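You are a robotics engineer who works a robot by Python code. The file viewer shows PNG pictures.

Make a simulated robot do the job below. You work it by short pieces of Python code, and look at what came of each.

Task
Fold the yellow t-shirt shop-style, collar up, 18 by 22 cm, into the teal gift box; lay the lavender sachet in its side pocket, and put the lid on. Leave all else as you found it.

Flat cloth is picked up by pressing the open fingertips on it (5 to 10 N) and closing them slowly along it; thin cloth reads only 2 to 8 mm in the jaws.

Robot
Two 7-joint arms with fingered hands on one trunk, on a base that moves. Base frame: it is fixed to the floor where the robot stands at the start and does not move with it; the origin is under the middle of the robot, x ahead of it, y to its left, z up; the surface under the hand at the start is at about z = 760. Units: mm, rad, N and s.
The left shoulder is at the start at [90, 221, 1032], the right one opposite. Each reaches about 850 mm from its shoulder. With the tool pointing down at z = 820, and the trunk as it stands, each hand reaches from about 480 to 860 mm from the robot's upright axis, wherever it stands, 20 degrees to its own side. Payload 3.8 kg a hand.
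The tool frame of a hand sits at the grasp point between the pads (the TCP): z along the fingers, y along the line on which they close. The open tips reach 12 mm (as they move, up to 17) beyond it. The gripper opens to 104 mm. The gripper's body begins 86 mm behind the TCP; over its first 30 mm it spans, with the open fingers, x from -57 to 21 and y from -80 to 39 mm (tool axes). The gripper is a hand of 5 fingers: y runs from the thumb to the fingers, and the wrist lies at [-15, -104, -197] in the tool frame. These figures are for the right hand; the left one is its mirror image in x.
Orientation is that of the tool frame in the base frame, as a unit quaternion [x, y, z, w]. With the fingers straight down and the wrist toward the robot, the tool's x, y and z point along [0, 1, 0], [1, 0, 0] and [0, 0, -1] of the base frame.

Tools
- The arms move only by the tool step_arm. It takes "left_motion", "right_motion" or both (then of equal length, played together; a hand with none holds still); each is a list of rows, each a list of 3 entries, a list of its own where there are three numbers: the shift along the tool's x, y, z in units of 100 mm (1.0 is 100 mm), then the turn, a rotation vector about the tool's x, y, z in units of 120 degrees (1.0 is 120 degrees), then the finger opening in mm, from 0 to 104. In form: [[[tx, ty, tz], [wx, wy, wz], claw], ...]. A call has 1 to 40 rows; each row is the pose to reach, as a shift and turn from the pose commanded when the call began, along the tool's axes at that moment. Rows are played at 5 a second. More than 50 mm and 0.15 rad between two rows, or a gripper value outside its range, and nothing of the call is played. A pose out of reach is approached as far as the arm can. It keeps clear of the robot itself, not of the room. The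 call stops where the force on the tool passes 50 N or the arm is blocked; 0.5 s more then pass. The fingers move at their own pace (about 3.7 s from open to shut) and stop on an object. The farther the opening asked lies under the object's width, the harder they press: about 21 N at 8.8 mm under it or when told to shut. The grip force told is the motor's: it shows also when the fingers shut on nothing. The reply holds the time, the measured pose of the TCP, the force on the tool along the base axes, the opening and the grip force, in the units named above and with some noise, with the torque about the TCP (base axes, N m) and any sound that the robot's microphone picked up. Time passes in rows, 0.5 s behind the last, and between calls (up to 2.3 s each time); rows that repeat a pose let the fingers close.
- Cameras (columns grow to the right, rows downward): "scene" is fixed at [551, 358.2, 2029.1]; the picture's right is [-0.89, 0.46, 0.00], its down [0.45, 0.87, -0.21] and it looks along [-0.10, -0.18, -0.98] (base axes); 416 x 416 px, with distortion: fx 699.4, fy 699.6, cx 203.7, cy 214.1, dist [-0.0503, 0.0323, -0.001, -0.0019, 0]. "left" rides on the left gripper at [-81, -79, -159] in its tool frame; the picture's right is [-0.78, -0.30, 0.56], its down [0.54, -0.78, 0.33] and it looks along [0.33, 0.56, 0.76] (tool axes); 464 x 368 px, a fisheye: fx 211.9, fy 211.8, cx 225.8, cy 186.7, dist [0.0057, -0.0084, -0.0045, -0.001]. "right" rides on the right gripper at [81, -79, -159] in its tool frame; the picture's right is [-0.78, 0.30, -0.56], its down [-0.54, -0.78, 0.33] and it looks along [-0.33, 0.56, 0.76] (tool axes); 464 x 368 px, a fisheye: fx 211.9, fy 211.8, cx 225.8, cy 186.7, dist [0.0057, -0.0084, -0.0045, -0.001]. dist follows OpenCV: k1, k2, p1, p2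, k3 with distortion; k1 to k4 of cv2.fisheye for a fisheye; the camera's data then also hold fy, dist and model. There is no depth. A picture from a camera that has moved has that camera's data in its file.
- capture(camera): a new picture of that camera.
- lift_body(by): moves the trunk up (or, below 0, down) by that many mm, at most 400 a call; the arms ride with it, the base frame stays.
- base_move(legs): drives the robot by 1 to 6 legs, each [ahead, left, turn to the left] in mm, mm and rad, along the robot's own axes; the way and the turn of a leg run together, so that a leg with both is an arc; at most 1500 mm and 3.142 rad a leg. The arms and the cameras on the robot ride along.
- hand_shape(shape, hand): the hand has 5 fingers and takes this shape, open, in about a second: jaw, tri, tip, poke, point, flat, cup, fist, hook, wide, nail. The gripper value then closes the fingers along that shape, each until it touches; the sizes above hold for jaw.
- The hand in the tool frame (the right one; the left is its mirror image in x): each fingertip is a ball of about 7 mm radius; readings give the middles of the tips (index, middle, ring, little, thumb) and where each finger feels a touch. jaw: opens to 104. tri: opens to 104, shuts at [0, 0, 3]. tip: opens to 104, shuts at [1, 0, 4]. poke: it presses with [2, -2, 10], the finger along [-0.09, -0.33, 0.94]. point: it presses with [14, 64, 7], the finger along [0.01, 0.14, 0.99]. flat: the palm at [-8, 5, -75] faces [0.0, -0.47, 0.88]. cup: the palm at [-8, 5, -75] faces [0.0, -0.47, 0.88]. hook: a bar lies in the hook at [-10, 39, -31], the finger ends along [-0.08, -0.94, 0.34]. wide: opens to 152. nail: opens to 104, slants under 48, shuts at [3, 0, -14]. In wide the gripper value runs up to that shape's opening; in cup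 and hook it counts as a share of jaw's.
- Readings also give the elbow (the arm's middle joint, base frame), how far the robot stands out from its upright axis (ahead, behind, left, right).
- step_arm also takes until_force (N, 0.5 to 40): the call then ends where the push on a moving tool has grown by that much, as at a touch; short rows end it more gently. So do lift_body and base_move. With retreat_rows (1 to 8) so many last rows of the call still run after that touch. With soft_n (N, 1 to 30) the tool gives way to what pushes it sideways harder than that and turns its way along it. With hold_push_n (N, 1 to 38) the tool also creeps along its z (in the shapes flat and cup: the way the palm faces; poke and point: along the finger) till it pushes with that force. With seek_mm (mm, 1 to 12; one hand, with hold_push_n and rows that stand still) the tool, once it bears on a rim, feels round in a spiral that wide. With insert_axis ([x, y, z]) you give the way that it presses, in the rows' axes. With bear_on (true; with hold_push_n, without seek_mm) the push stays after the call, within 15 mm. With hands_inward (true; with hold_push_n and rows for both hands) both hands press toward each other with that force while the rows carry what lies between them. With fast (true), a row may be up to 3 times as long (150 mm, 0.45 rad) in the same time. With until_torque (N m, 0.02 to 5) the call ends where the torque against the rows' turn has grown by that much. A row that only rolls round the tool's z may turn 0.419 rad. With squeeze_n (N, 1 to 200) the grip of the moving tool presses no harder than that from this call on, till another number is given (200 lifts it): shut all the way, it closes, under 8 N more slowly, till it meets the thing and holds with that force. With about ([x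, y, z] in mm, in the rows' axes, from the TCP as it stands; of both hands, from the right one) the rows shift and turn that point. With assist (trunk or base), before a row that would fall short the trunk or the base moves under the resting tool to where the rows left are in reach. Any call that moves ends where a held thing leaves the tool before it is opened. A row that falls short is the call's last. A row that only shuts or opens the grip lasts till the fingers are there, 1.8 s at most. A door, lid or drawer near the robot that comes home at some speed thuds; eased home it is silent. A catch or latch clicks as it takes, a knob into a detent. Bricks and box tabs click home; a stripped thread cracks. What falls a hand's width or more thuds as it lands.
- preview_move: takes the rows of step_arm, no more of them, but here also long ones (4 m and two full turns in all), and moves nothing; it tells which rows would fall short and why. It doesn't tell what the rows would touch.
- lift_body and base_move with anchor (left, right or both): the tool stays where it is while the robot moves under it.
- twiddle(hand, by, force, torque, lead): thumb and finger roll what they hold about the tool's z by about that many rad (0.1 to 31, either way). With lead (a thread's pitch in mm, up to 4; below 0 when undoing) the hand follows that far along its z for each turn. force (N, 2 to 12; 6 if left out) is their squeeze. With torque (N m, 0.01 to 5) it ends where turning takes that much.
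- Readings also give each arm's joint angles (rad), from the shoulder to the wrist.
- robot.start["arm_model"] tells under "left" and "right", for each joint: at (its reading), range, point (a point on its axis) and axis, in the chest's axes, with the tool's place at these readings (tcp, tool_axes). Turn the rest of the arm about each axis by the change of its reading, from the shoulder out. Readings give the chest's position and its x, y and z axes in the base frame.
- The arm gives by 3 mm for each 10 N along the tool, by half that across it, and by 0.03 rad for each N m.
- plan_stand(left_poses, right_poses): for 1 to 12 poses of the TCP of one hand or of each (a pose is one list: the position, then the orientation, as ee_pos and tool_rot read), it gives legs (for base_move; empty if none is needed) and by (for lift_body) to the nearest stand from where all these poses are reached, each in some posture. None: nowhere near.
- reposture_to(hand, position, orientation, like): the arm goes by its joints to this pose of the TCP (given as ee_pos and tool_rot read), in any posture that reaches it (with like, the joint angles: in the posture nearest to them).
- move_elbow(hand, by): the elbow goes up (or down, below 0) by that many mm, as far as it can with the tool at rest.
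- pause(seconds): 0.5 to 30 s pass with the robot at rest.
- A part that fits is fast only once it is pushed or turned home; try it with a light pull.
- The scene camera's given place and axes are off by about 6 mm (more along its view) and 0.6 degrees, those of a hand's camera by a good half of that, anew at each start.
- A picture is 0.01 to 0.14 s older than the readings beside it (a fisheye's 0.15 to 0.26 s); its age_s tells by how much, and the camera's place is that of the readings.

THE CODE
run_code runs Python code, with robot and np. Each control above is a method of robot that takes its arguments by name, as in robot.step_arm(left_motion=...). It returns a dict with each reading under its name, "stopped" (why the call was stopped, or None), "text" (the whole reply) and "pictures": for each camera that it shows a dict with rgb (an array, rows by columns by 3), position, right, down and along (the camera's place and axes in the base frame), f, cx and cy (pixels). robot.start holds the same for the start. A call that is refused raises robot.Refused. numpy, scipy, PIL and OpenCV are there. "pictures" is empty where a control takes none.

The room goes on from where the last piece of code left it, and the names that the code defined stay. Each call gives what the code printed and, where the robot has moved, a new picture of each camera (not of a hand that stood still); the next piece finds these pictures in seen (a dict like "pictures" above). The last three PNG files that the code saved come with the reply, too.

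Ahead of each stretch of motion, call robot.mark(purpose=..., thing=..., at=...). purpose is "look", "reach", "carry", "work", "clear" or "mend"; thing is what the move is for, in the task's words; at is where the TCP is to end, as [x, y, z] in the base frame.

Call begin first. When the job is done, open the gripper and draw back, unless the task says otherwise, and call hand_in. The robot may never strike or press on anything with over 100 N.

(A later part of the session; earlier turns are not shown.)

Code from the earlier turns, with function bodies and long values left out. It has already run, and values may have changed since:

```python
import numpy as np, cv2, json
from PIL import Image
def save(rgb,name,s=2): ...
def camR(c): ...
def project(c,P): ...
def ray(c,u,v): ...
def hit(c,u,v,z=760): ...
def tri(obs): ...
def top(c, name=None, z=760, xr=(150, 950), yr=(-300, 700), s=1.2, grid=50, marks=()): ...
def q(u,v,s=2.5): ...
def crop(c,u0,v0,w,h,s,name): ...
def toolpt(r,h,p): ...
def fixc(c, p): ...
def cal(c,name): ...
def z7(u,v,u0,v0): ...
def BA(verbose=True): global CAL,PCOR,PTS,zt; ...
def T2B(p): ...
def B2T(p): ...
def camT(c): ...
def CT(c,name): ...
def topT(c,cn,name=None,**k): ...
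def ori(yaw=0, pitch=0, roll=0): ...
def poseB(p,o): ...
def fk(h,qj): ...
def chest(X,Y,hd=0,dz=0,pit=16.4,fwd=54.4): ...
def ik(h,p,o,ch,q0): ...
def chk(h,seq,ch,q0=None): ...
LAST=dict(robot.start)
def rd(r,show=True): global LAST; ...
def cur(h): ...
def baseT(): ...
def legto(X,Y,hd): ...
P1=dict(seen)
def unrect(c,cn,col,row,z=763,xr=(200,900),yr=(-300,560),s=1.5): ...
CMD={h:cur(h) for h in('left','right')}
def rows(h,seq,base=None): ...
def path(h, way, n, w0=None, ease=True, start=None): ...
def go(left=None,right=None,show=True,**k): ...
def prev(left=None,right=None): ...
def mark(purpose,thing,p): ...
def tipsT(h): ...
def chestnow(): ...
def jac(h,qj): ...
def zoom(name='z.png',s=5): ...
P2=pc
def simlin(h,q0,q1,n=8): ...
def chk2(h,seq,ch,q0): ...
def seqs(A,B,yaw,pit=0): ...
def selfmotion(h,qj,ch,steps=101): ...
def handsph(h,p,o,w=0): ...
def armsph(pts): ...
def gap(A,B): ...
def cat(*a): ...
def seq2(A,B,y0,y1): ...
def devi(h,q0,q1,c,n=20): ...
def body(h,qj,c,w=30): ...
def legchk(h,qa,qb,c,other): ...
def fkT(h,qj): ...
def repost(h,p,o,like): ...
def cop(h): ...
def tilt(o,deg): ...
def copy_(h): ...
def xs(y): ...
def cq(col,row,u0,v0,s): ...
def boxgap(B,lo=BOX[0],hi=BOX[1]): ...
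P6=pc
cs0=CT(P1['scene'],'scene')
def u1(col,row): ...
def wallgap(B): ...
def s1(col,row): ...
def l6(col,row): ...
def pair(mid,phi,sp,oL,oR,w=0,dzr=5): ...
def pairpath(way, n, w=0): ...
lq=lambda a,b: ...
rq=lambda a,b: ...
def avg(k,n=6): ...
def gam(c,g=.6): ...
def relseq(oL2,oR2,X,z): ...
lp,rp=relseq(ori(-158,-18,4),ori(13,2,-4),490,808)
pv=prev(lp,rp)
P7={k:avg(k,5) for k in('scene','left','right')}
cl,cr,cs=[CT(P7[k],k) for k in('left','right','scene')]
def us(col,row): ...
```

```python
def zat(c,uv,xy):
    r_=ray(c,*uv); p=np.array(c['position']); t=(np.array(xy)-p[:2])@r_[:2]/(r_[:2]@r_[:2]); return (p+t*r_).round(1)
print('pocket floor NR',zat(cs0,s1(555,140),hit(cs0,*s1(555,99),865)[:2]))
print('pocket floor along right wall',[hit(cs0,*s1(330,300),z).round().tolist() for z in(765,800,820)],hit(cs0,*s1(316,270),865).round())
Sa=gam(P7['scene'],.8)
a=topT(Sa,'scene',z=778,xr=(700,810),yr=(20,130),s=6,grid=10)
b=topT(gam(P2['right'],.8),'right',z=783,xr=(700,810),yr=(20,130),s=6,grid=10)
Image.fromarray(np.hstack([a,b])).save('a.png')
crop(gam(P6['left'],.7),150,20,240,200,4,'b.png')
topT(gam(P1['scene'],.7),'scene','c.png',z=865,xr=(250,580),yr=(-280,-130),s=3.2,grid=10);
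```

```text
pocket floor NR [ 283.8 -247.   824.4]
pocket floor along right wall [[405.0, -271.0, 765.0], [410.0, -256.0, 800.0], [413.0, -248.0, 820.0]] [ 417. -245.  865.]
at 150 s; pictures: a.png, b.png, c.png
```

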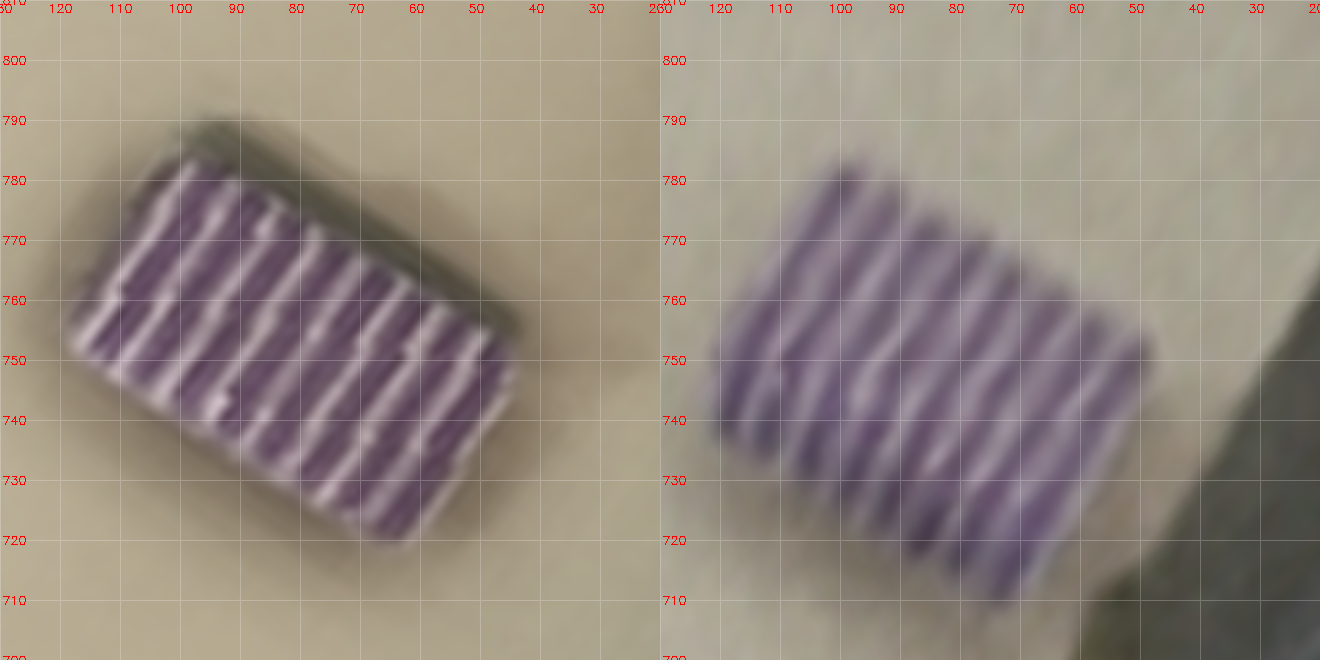

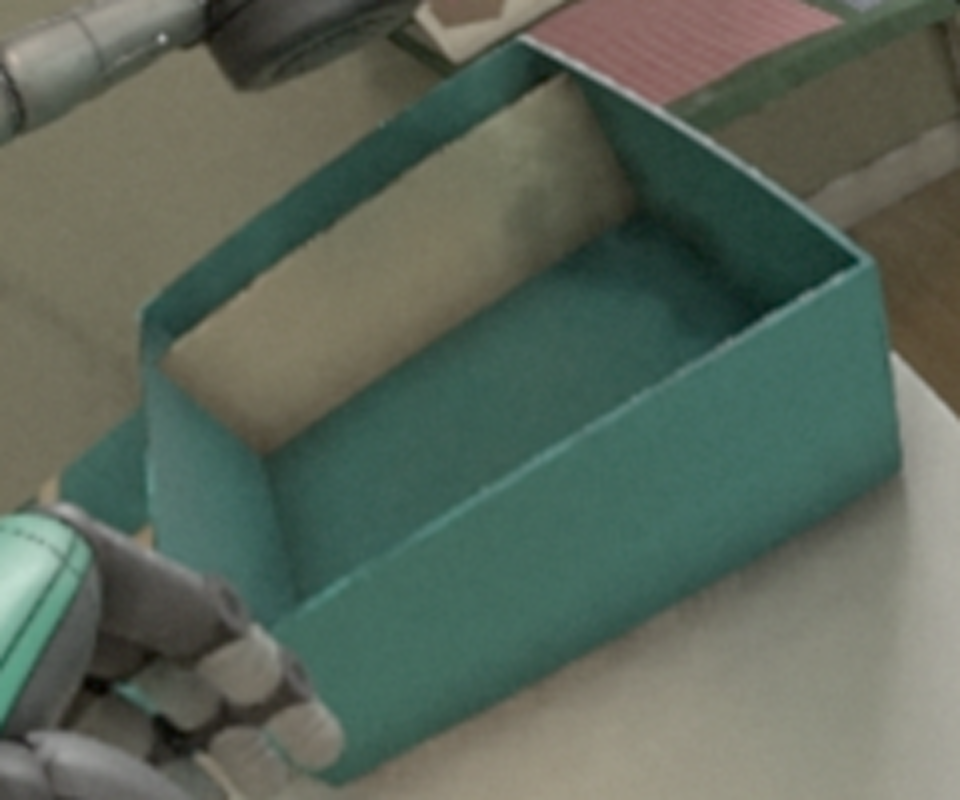

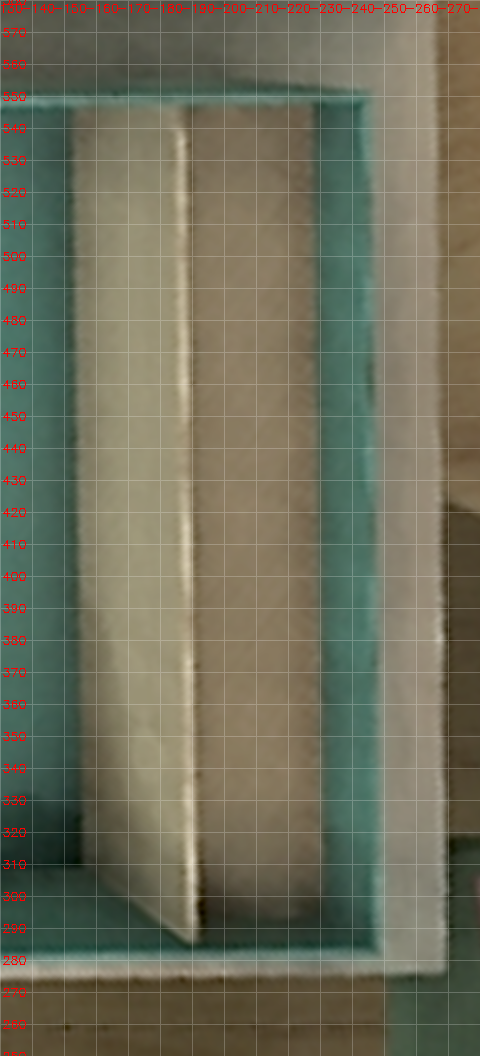

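```python
oP=ori(2,4,0)
lp=path('left',[([440,90,960],ori(-120,0,0),25),([375,205,960],ori(-88,0,0),25)],16)
rp=[(CMD['right'][0],CMD['right'][1],25)]*4+path('right',[([484,-85,885],oP,25),([487,-66,822],oP,25)],12)
print([round(gap(handsph('left',*a),handsph('right',*b))) for a,b in zip(lp,rp)],[round(wallgap(handsph('right',*b))) for b in rp])
for y in(-5,-66,-124): print(y,round(wallgap(handsph('right',[487,y,782],oP,25))))
pv=prev(lp,rp)
```

```text
[45, 54, 64, 76, 78, 75, 72, 70, 68, 66, 69, 75, 83, 92, 102, 110] [63, 63, 63, 63, 61, 57, 53, 47, 41, 36, 32, 23, 16, 13, 13, 13]
-5 11
-66 13
-124 9
every row is in reach
left fingertips at the last pose, as now bent (base frame): [[328.0, 250.0, 955.0], [345.0, 254.0, 955.0], [361.0, 256.0, 959.0], [376.0, 258.0, 971.0], [326.0, 290.0, 956.0]]
right fingertips at the last pose, as now bent (base frame): [[509.0, 34.0, 820.0], [512.0, 17.0, 819.0], [517.0, 1.0, 824.0], [521.0, -13.0, 836.0], [472.0, 20.0, 818.0]]
at 150 s; pictures: scene
```

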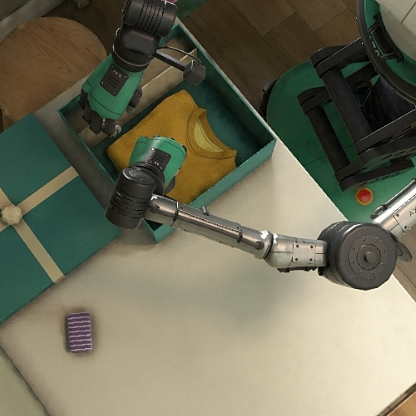

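```python
rp=[(CMD['right'][0],CMD['right'][1],25)]*2+path('right',[([484,-124,880],oP,25),([488,-121,818],oP,25)],14)
print(min(round(gap(handsph('left',*a),handsph('right',*b))) for a,b in zip(lp,rp)),[round(wallgap(handsph('right',*b))) for b in rp])
mark('reach','folded t-shirt, pat the fold flat',[488,-121,818])
r=go(lp,rp)
mark('work','folded t-shirt, pat the fold flat',[488,-121,784])
r=go(right=[([488,-121,z],oP,25) for z in(812,806,800,795,790,786,783,780,777,774)],until_force=14)
cop('right')
pc={k:avg(k,3) for k in('scene','left','right')}
topT(gam(pc['scene'],.8),'scene','a.png',z=785,xr=(250,580),yr=(-270,60),s=3,grid=20); save(gam(pc['left'],.7)['rgb'],'b.png',2.2); save(gam(pc['right'],.7)['rgb'],'c.png',2.2)
```

```text
45 [63, 63, 60, 57, 53, 48, 43, 38, 34, 28, 21, 15, 13, 12, 12, 12]
t 153.6 stopped: None
  left [374.6 204.5 959.8] ypr [-88.2   0.1  -0.1] F [ 0.  -0.4  0.2] w 25.2 gf 0.0
  right [ 488.1 -122.3  818.3] ypr [ 2.2  4.  -0.3] F [ 0.1 -0.2  0. ] w 24.5 gf 0.0
  > left joints allow a turn about the tool's z of: [2.443, -1.92]
  > right joints allow a turn about the tool's z of: [2.618, -2.443]
t 156.2 stopped: stopped in row 10 (right hand): the force on the tool changed by as much as was asked; the commanded pose now lies on the row's line, as far along as the tool got
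  left [374.  204.9 959.9] ypr [-88.2  -0.   -0.1] F [-0.1 -0.3  0.5] w 25.2 gf 0.1
  right [ 488.2 -121.4  790.7] ypr [ 2.3  3.9 -0.3] F [-0.5 -0.4  3.9] w 24.8 gf 0.1
  > right joints allow a turn about the tool's z of: [2.618, -2.443]
  > stopped in row 10 (right hand): the force on the tool changed by as much as was asked; the commanded pose now lies on the row's line, as far along as the tool got
right centre of pressure in tool x,y [ -3. -11.] Fz 3.9
at 156 s; pictures: scene, right, left, a.png, b.png, c.png
```

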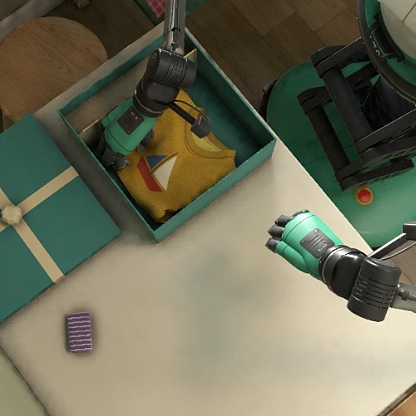

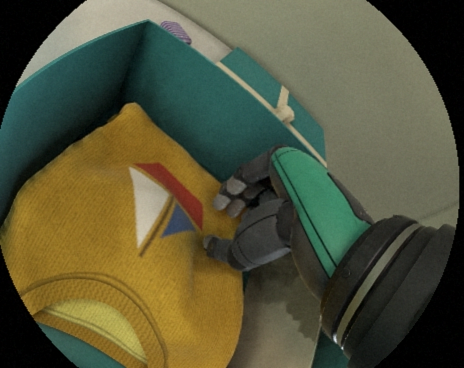

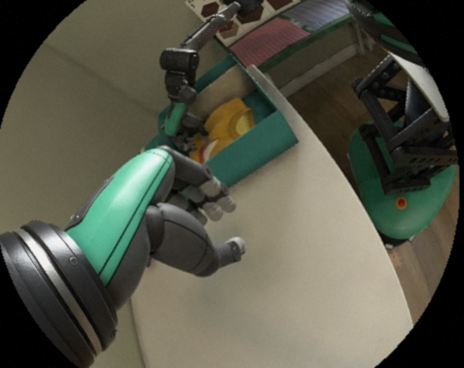

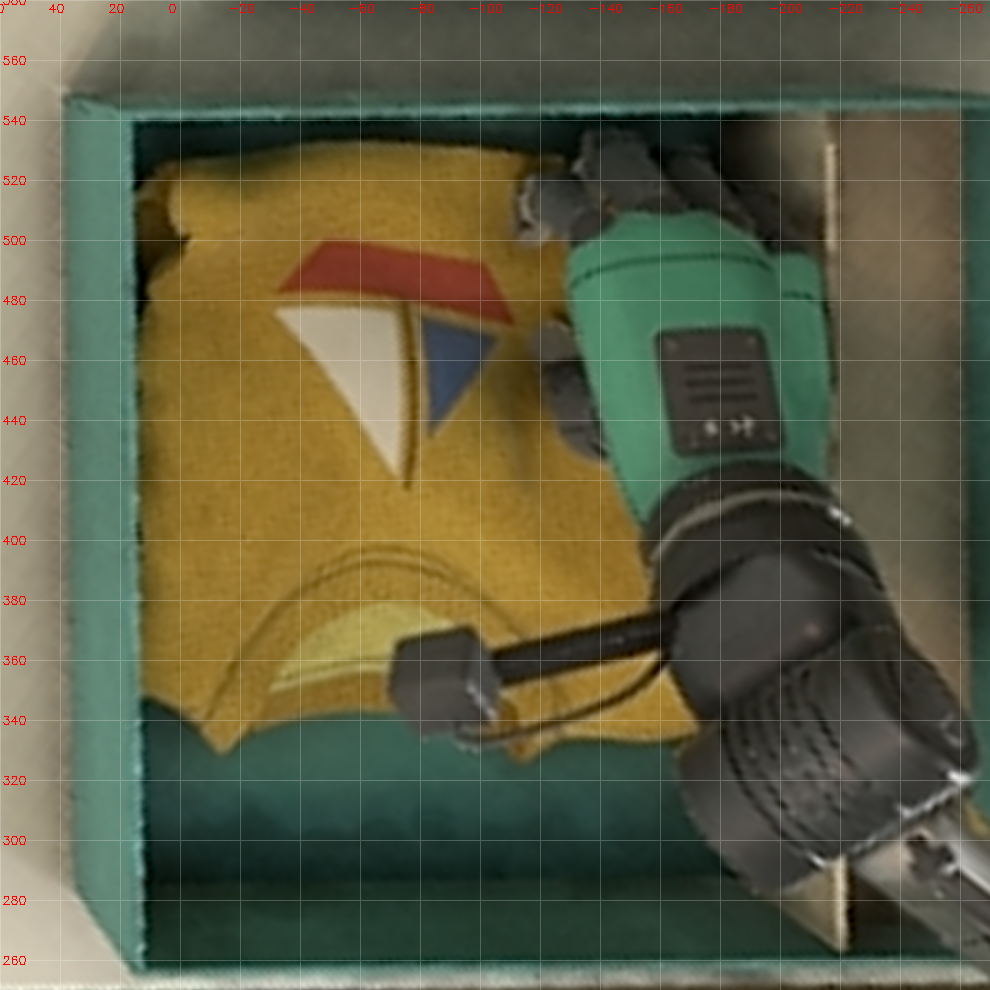

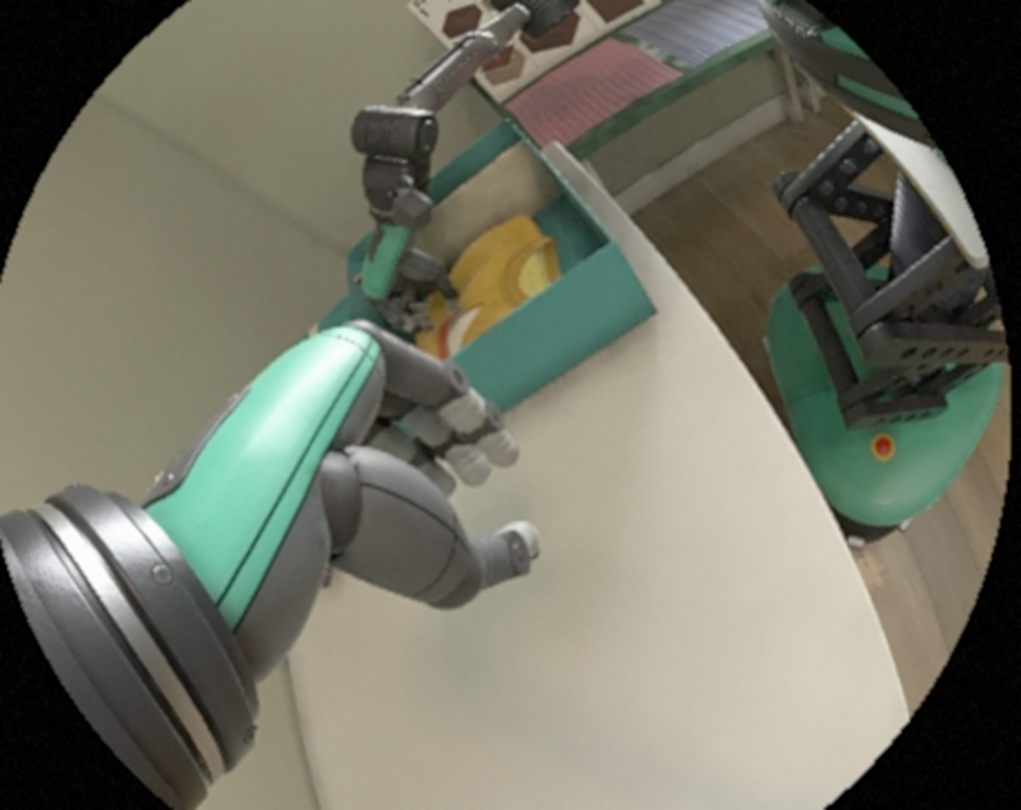

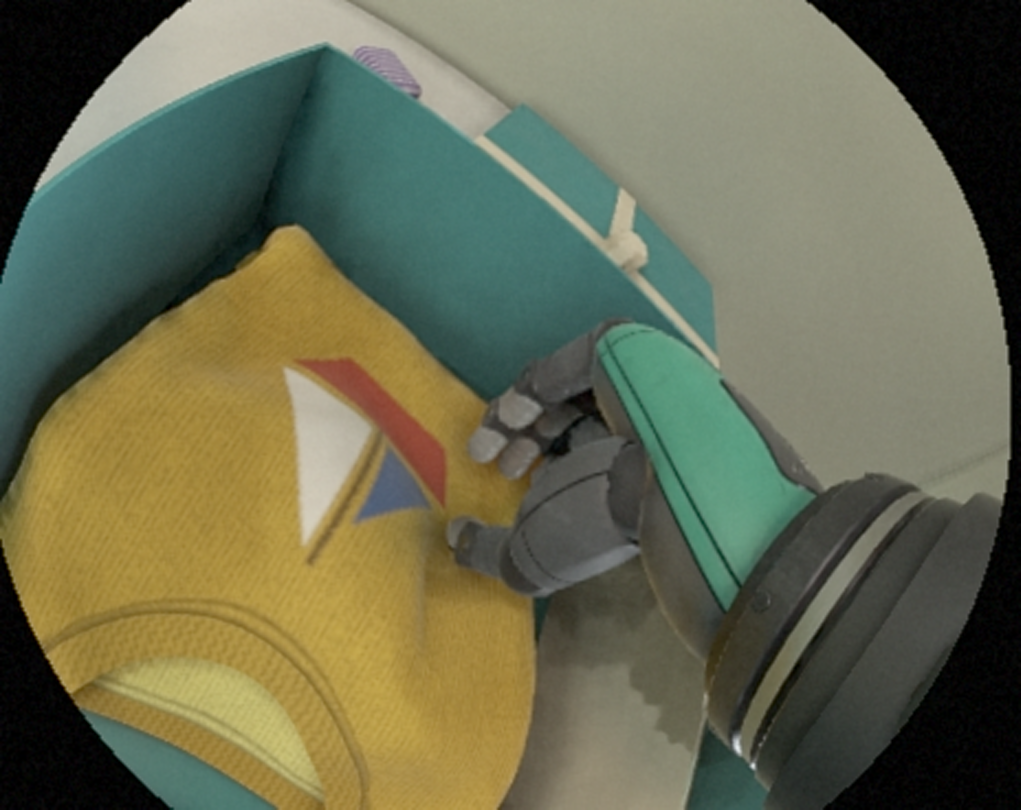

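```python
rp=path('right',[([486,-119,830],oP,25),([450,-100,885],ori(30,2,0),40),([375,-64,890],ori(88,0,0),70)],16,w0=25)
print([round(wallgap(handsph('right',*b))) for b in rp],min(round(gap(handsph('left',*CMD['left'],25),handsph('right',*b))) for b in rp))
pv=prev(right=rp)
if 'every row is in reach' in pv['text']:
    mark('reach','folded t-shirt, collar',[375,-64,890])
    r=go(right=rp)
    r=rd(robot.hand_shape(shape='tip',hand='right')); print(r['right_fingertips'])
    pc={k:avg(k,3) for k in('scene','left','right')}
    topT(gam(pc['scene'],.8),'scene','a.png',z=785,xr=(250,580),yr=(-270,60),s=3,grid=20); save(gam(pc['left'],.7)['rgb'],'b.png',2.2); save(gam(pc['right'],.7)['rgb'],'c.png',2.2)
```

```text
[12, 14, 16, 26, 37, 46, 52, 58, 65, 69, 68, 61, 56, 52, 49, 46] 162
every row is in reach
right fingertips at the last pose, as now bent (base frame): [[372.0, 24.0, 882.0], [387.0, 27.0, 883.0], [405.0, 30.0, 888.0], [420.0, 34.0, 900.0], [383.0, -15.0, 884.0]]
t 159.8 stopped: None
  left [374.4 204.8 959.3] ypr [-88.2  -0.   -0.1] F [-0.1 -0.3  0.1] w 25.2 gf 0.0
  right [375.  -63.9 887.2] ypr [87.5  0.2 -0.4] F [ 0.   0.1 -0.3] w 67.9 gf 0.0
  > right joints allow a turn about the tool's z of: [4.014, -2.269]
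t 160.7 stopped: None
  left [374.3 204.7 959.4] ypr [-88.2  -0.   -0.1] F [-0.  -0.1  0.3] w 25.2 gf 0.0
  right [375.  -64.2 887.2] ypr [87.5  0.3 -0.4] F [-0.1  0.1 -0.2] w 91.3 gf 0.0
[[-0.1, 58.4, 2.1], [-8.7, -4.5, -42.9], [-25.2, -6.2, -52.0], [-36.9, -9.2, -57.1], [-0.8, -58.9, 2.3]]
at 161 s; pictures: scene, right, a.png, b.png, c.png
```

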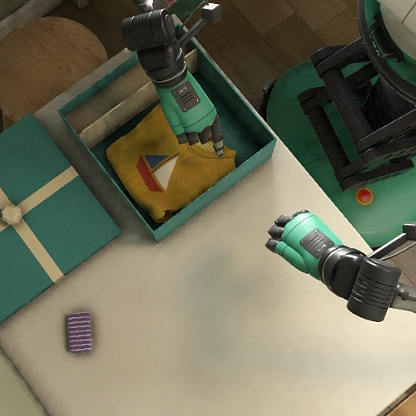

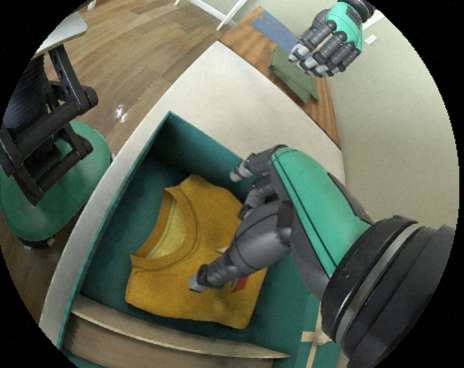

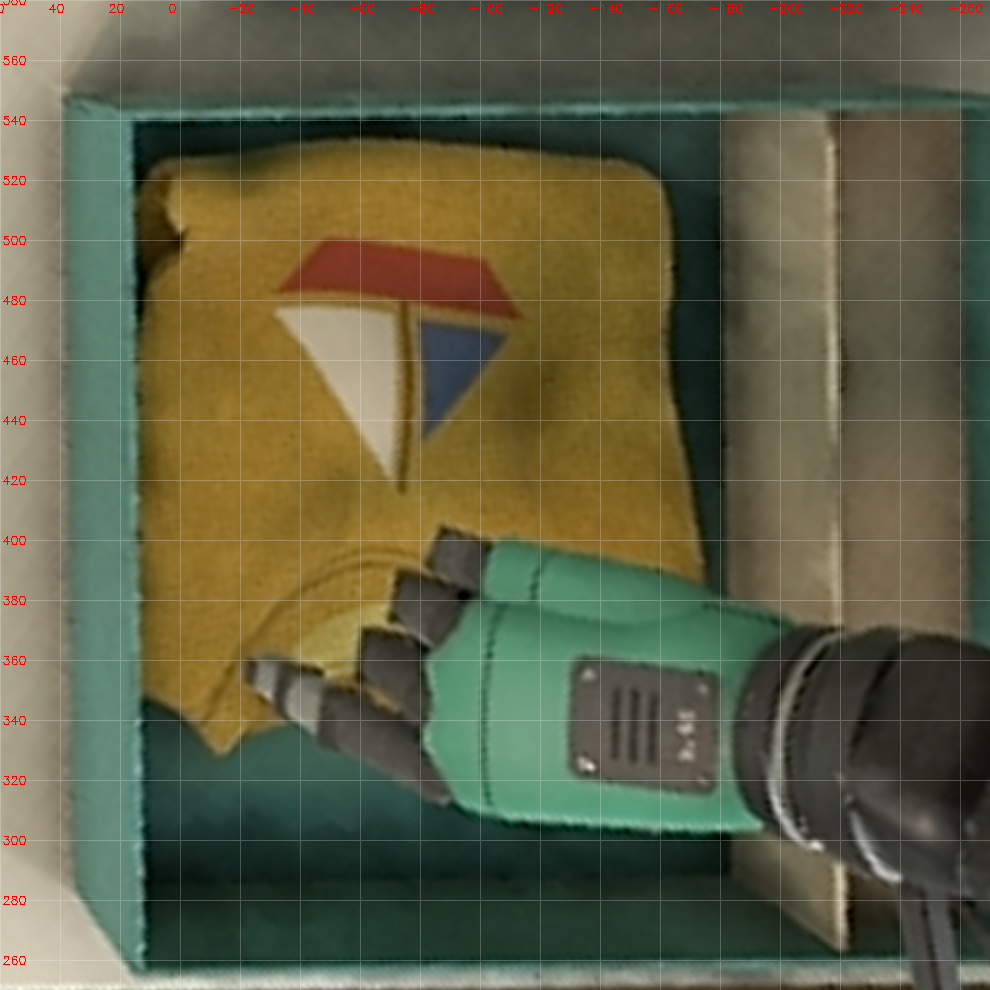

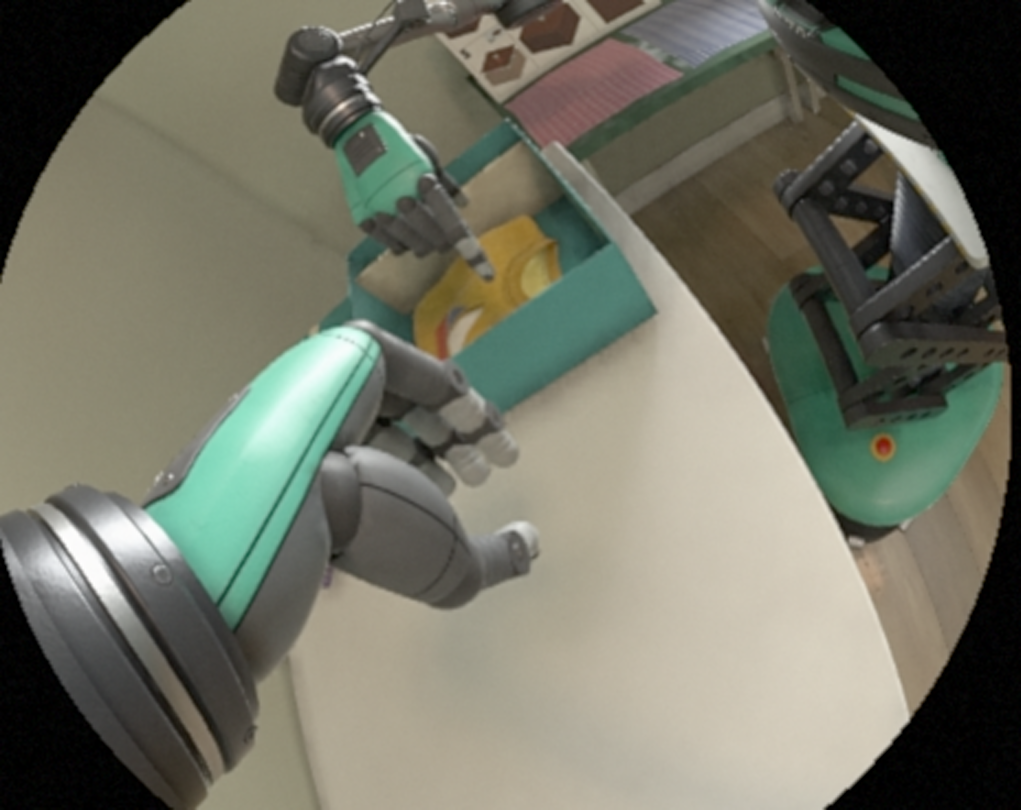

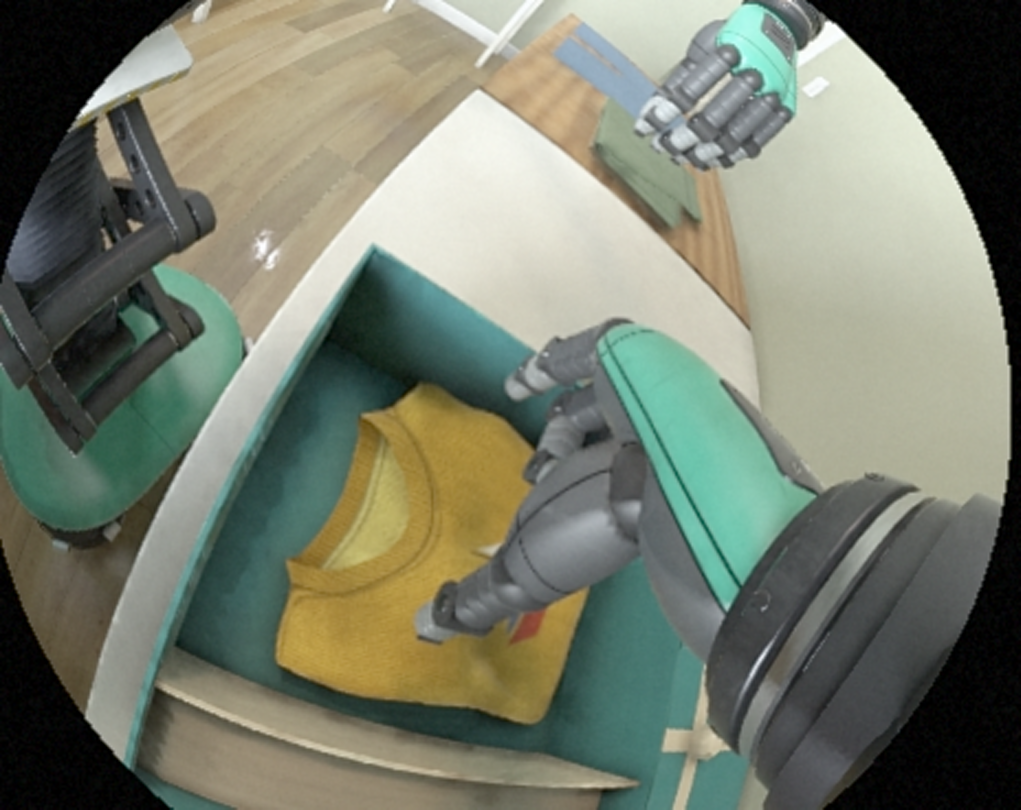

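```python
P8=pc
topT(gam(P8['right'],.7),'right','a.png',z=788,xr=(270,560),yr=(-210,50),s=3.6,grid=20,marks=tipsT('right')[[0,4]])
cr8=CT(P8['right'],'right'); cr7=CT(P7['right'],'right'); cs8=CT(P8['scene'],'scene')
def r7(a,b): return cq(a,b,10,130,5)
def us8(col,row): return unrect(P8['scene'],'scene',col,row,z=785,xr=(250,580),yr=(-270,60),s=3)
print('shoulder L',tri([(cr8,*l6(424,383)),(cr7,*r7(86,385))]))
print('collar L',tri([(cr8,*l6(361,413)),(cr7,*r7(118,592)),(cs8,*us8(222,753))]))
print('collar R',tri([(cr8,*l6(288,561)),(cr7,*r7(377,868))]))
print('shoulder R',tri([(cr8,*l6(278,663)),(cr7,*r7(572,968))]))
print('fold R',tri([(cr8,*l6(538,722)),(cs8,*us8(660,175))]))
print('box NL',hit(cr8,*l6(373,245),866).round(),'floor NL',hit(cr8,*l6(329,340),766).round(),'floor div',hit(cr8,*l6(175,645),766).round())
```

```text
shoulder L (array([361.4,  28.6, 788.3]), [[0.0, 0.3], [-0.3, -0.1]])
collar L (array([331.4, -14.4, 788.4]), [[-0.7, -0.0], [-1.1, -0.4], [-1.1, 0.2]])
collar R (array([ 329.1, -111.8,  787.3]), [[-0.2, -1.2], [1.1, 0.2]])
shoulder R (array([ 341.7, -164.5,  800.4]), [[-0.3, -1.4], [1.3, 0.2]])
fold R (array([ 521.9, -158.3,  790. ]), [[0.0, 0.1], [0.1, 0.1]])
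box NL [284.  33. 866.] floor NL [292.  32. 766.] floor div [ 291. -186.  766.]
at 161 s; pictures: a.png
```

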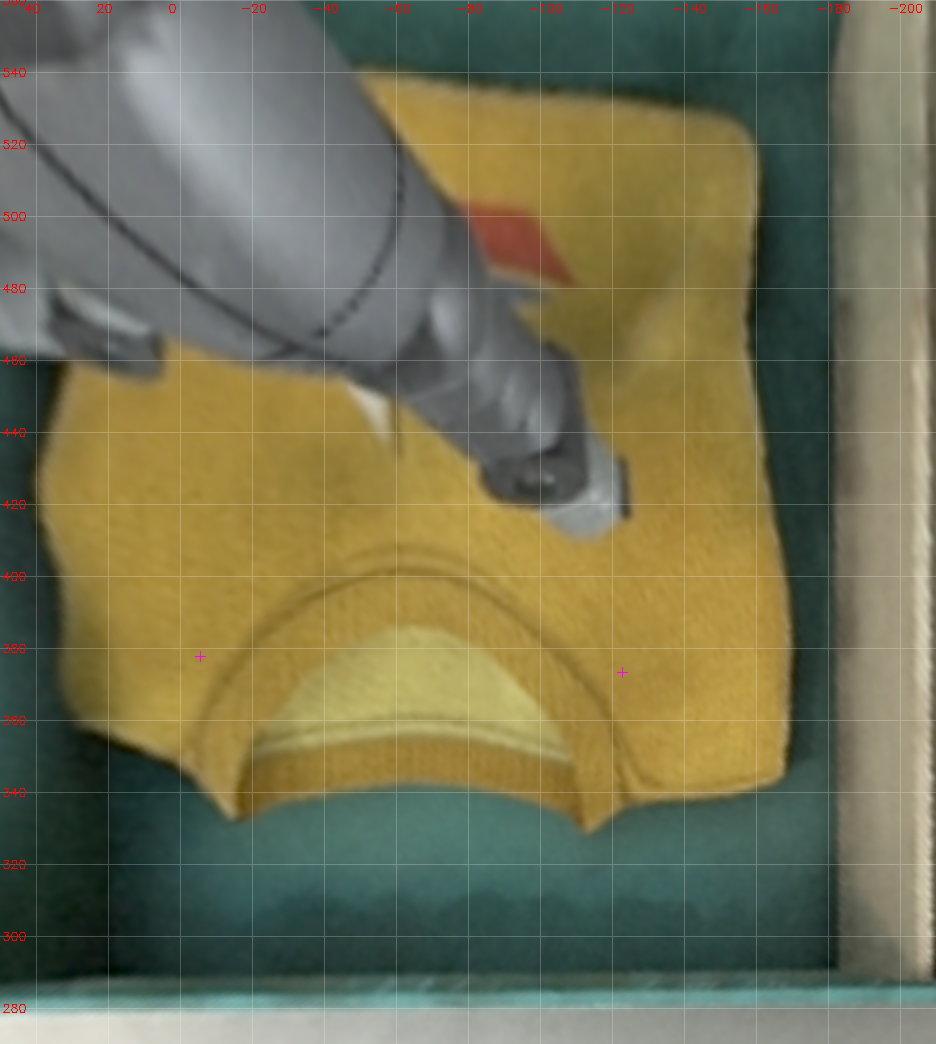

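```python
oD=ori(89,0.5,7)
rp=path('right',[([350,-65,840],oD,88),([342,-65,786],oD,88)],10,w0=100)
print([round(wallgap(handsph('right',*b))) for b in rp],round(wallgap(handsph('right',[315,-70,778],oD,88))))
pv=prev(right=rp+[([315,-70,778],oD,88)])
if 'every row is in reach' in pv['text']:
    mark('reach','folded t-shirt, collar',[342,-65,779])
    r=go(right=rp)
    r=go(right=[(*CMD['right'],88)]*7,hold_push_n=3.5)
    cop('right'); print(tipsT('right')[[0,4]].round(1))
    pc={k:avg(k,3) for k in('scene','right')}
    topT(gam(pc['scene'],.8),'scene','a.png',z=785,xr=(250,580),yr=(-270,60),s=3,grid=20); save(gam(pc['right'],.7)['rgb'],'c.png',2.2)
```

```text
[31, 30, 31, 26, 26, 26, 26, 26, 26, 26] 19
every row is in reach
right fingertips at the last pose, as now bent (base frame): [[313.0, 48.0, 774.0], [337.0, -13.0, 819.0], [355.0, -13.0, 826.0], [366.0, -13.0, 828.0], [332.0, -69.0, 772.0]]
t 163.4 stopped: None
  left [374.3 204.7 959.4] ypr [-88.2  -0.   -0.1] F [-0.  -0.1  0.3] w 25.2 gf 0.0
  right [342.5 -64.6 783. ] ypr [89.   0.7  6.6] F [-0.1  0.   0.4] w 87.1 gf 0.0
  > right joints allow a turn about the tool's z of: [3.84, -2.443]
t 165.3 stopped: None
  left [374.1 204.7 959.1] ypr [-88.3  -0.   -0.1] F [ 0.1 -0.1  0.3] w 25.2 gf 0.2
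  right [342.2 -65.2 780.5] ypr [89.   0.7  6.5] F [-0.2 -0.3  4.2] w 91.7 gf 7.9
  > right joints allow a turn about the tool's z of: [3.316, -2.443]
right centre of pressure in tool x,y [ -9. -16.] Fz 4.2
[[ 342.7  -13.6  775.8]
 [ 340.6 -116.8  777.3]]
at 166 s; pictures: scene, right, a.png, c.png
```

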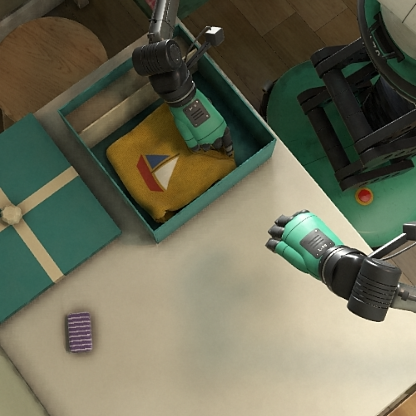

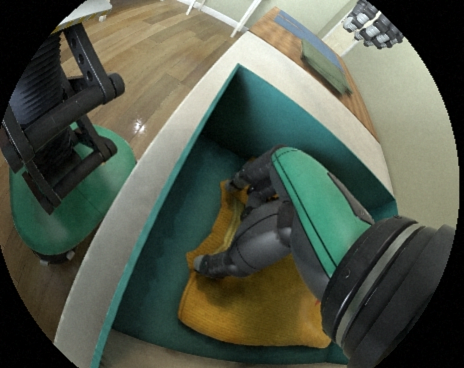

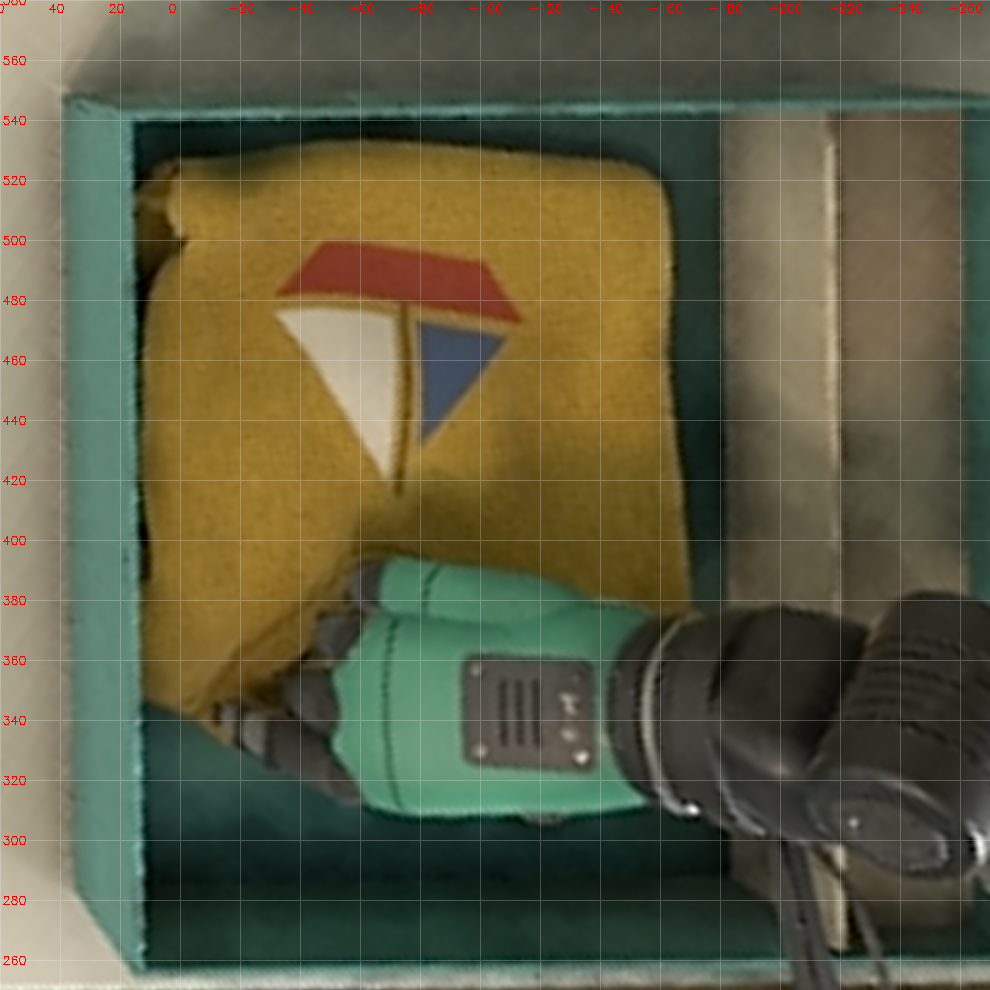

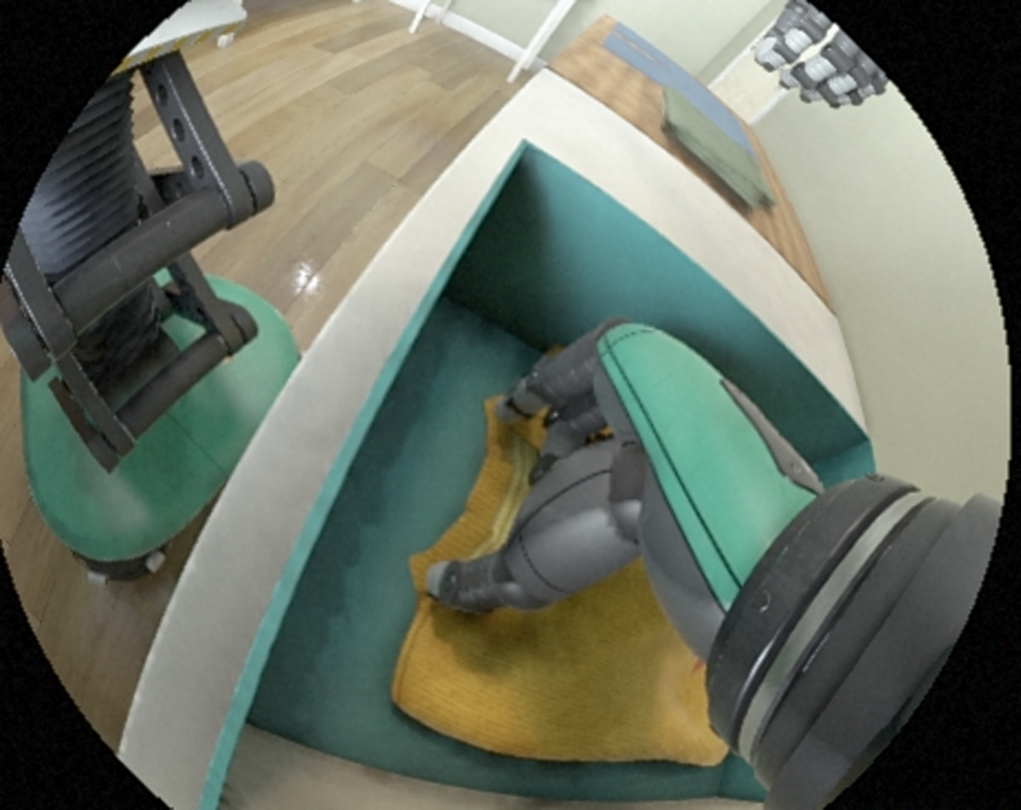

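```python
p,o=CMD['right']
mark('work','folded t-shirt, draw the collar out to length',p+[-26,-5,0])
r=go(right=[(p+np.array([-26,-5,0])*s,o,88) for s in np.linspace(1/8,1,8)],hold_push_n=3.5)
pc={k:avg(k,3) for k in('scene','right')}
topT(gam(pc['scene'],.8),'scene','a.png',z=785,xr=(250,580),yr=(-270,60),s=3,grid=20); save(gam(pc['right'],.7)['rgb'],'c.png',2.2)
```

```text
t 167.9 stopped: None
  left [374.4 204.8 959.1] ypr [-88.2  -0.   -0.1] F [ 0.1 -0.   0.1] w 25.2 gf 0.2
  right [316.6 -69.6 781. ] ypr [88.9  0.6  6.4] F [ 1.6 -0.3  3.1] w 88.5 gf 1.0
  > right joints allow a turn about the tool's z of: [3.316, -2.618]
at 168 s; pictures: scene, right, a.png, c.png
```

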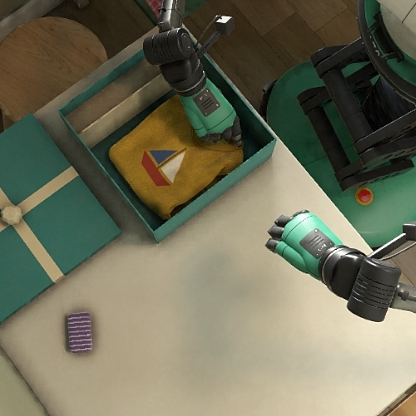

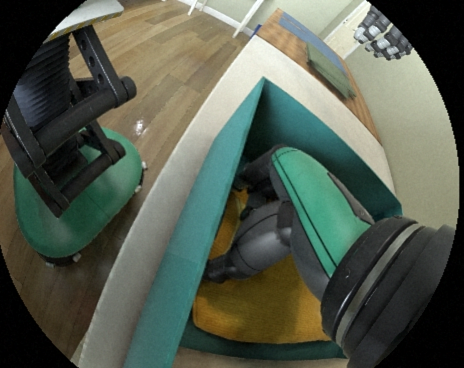

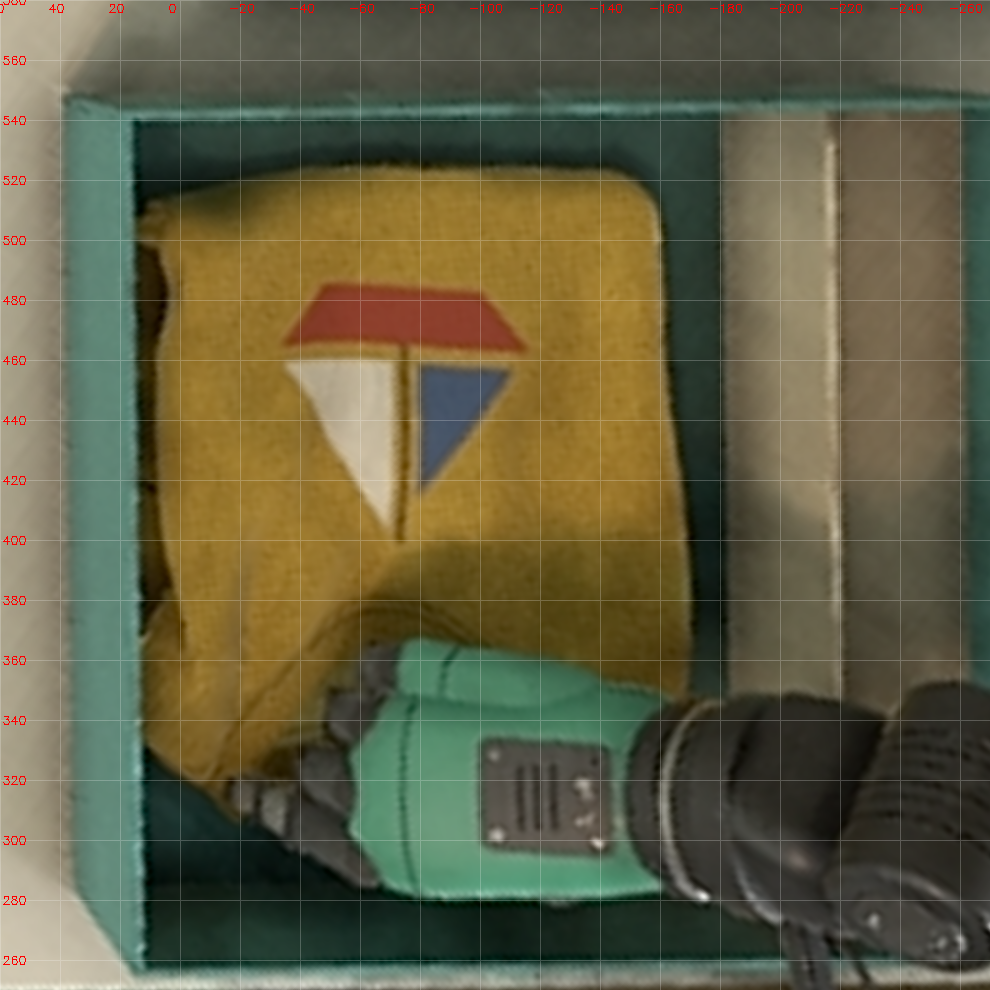

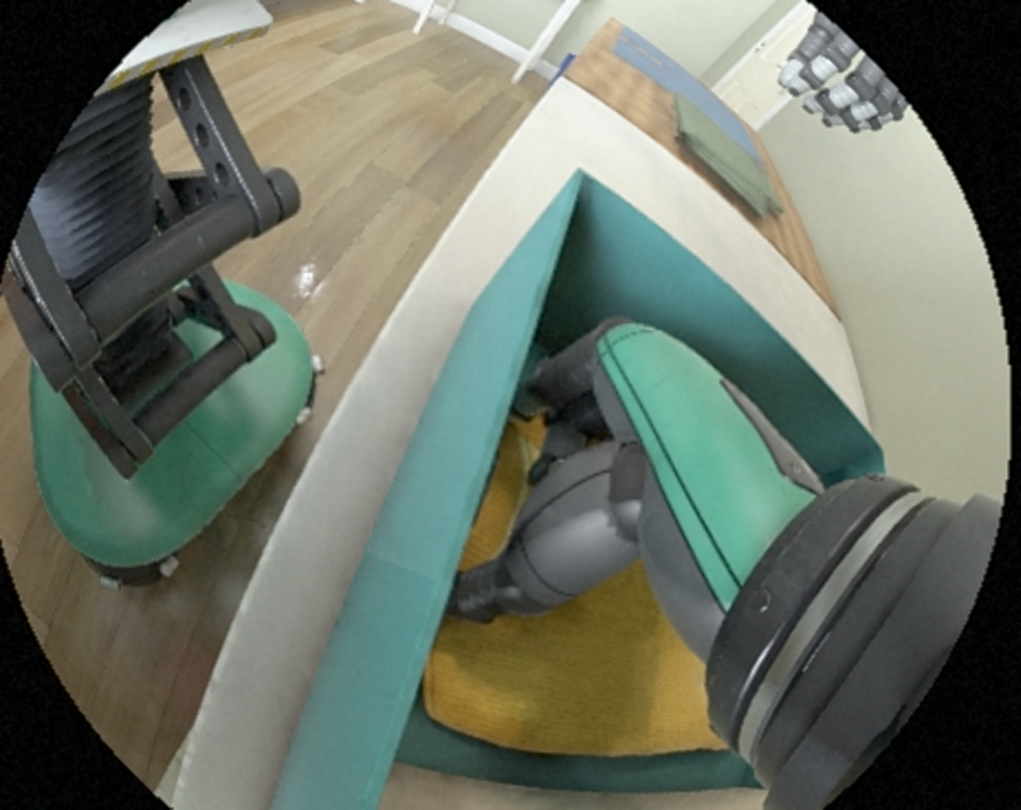

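```python
print(cur('right'), CMD['right'])
print(LAST['text'])
```

```text
(array([316.59474935, -69.62617816, 781.        ]), Rotation.from_matrix(array([[-0.9936308 ,  0.01918356, -0.11103977],
                            [ 0.01781008,  0.99975228,  0.01334807],
                            [ 0.11126833,  0.01128542, -0.99372632]]))) (array([316.59474935, -69.62617816, 781.        ]), Rotation.from_matrix(array([[-0.9936308 ,  0.01918356, -0.11103977],
                            [ 0.01781008,  0.99975228,  0.01334807],
                            [ 0.11126833,  0.01128542, -0.99372632]])))
t: 167.9
left_ee_pos: [330.3, 270.2, 959.1]
left_tool_rot: [0.994, 0.108, -0.001, 0.0]
left_force: [0.1, 0.0, 0.1]
left_torque: [0.01, 0.02, -0.01]
left_gripper_width: 25.2
left_finger_force: 0.2
left_shape: jaw
left_fingertips: [[-6.1, 19.1, 4.1], [11.2, 18.9, 4.0], [26.3, 19.5, -0.4], [42.3, 22.1, -11.8], [0.7, -19.9, 2.3]]
left_joint angles: [1.763, 1.524, -1.087, 2.101, 2.171, -1.395, -0.653]
left_elbow: [62.9, 543.1, 1043.0]
right_ee_pos: [324.0, -10.2, 781.0]
right_tool_rot: [-0.083, 0.995, 0.001, -0.056]
right_force: [1.6, 0.0, 3.1]
right_torque: [0.04, 0.01, -0.03]
right_gripper_width: 88.5
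right_finger_force: 1.0
right_shape: tip
right_fingertips: [[-1.3, 46.1, 6.1], [-8.8, -4.1, -49.2], [-24.2, -6.7, -56.8], [-37.0, -7.8, -62.7], [-1.1, -47.3, 2.8]]
right_joint angles: [1.295, 0.705, -1.096, 1.904, 1.707, -1.347, -0.702]
right_elbow: [179.9, -366.8, 916.8]
right joints allow a turn about the tool's z of: [3.316, -2.618]
trunk travel left (down, up): [-126.0, 330.0]
robot x, y, heading: [-100.1, 38.7, -0.059]
stands out: [540.0, 370.0, 580.0, 470.0]
chest position: [-45.0, 36.9, 1043.7]
chest axes: [[0.958, -0.0544, -0.2816], [0.0566, 0.9984, -0.0001], [0.2812, -0.0158, 0.9595]]
at 168 s; pictures: none, as the robot has not moved
```

```python
o=CMD['right'][1]
sq=path('right',[((319,-69.6,797),o,88),((328,-72,850),o,88),((345,-95,915),ori(85,0,3),88)],9,w0=88)
prev(right=sq)
mark('clear','yellow t-shirt',sq[-1][0])
r=go(right=sq)
cs=avg('scene',8); cr=avg('right',6); cl=avg('left',4)
topT(cs,'scene','s_top.png',z=785,xr=(250,580),yr=(-270,60),s=3,grid=20)
topT(cr,'right','r_top.png',z=785,xr=(250,580),yr=(-270,60),s=3,grid=20)
save(cr['rgb'],'r.png',2.2)
```

```text
every row is in reach
right fingertips at the last pose, as now bent (base frame): [[353.0, 16.0, 908.0], [369.0, -33.0, 962.0], [386.0, -35.0, 969.0], [397.0, -34.0, 975.0], [362.0, -77.0, 911.0]]
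t 168.8 stopped: stopped in row 3 (right hand): the held thing left the tool; the commanded pose is now the measured one
  left [374.4 204.8 959.2] ypr [-88.2  -0.   -0.1] F [ 0.2 -0.2  0.4] w 25.2 gf 0.1
  right [321.3 -69.9 816.9] ypr [88.9  0.5  6.5] F [-0.3 -0.   0.2] w 93.1 gf 0.0
  > right joints allow a turn about the tool's z of: [3.316, -2.443]
  > stopped in row 3 (right hand): the held thing left the tool; the commanded pose is now the measured one
Traceback (most recent call last):
  File "code77", line 7, in <module>
    topT(cs,'scene','s_top.png',z=785,xr=(250,580),yr=(-270,60),s=3,grid=20)
    ~~~~^^^^^^^^^^^^^^^^^^^^^^^^^^^^^^^^^^^^^^^^^^^^^^^^^^^^^^^^^^^^^^^^^^^^
  File "code6", line 12, in topT
    return top(CT(c,cn),name,**k)
  File "code2", line 58, in top
    if name: Image.fromarray(im).save(name)
             ~~~~~~~~~~~~~~~^^^^
TypeError: Cannot handle this data type: (1, 1, 3), <f8
at 169 s; pictures: scene, right
```

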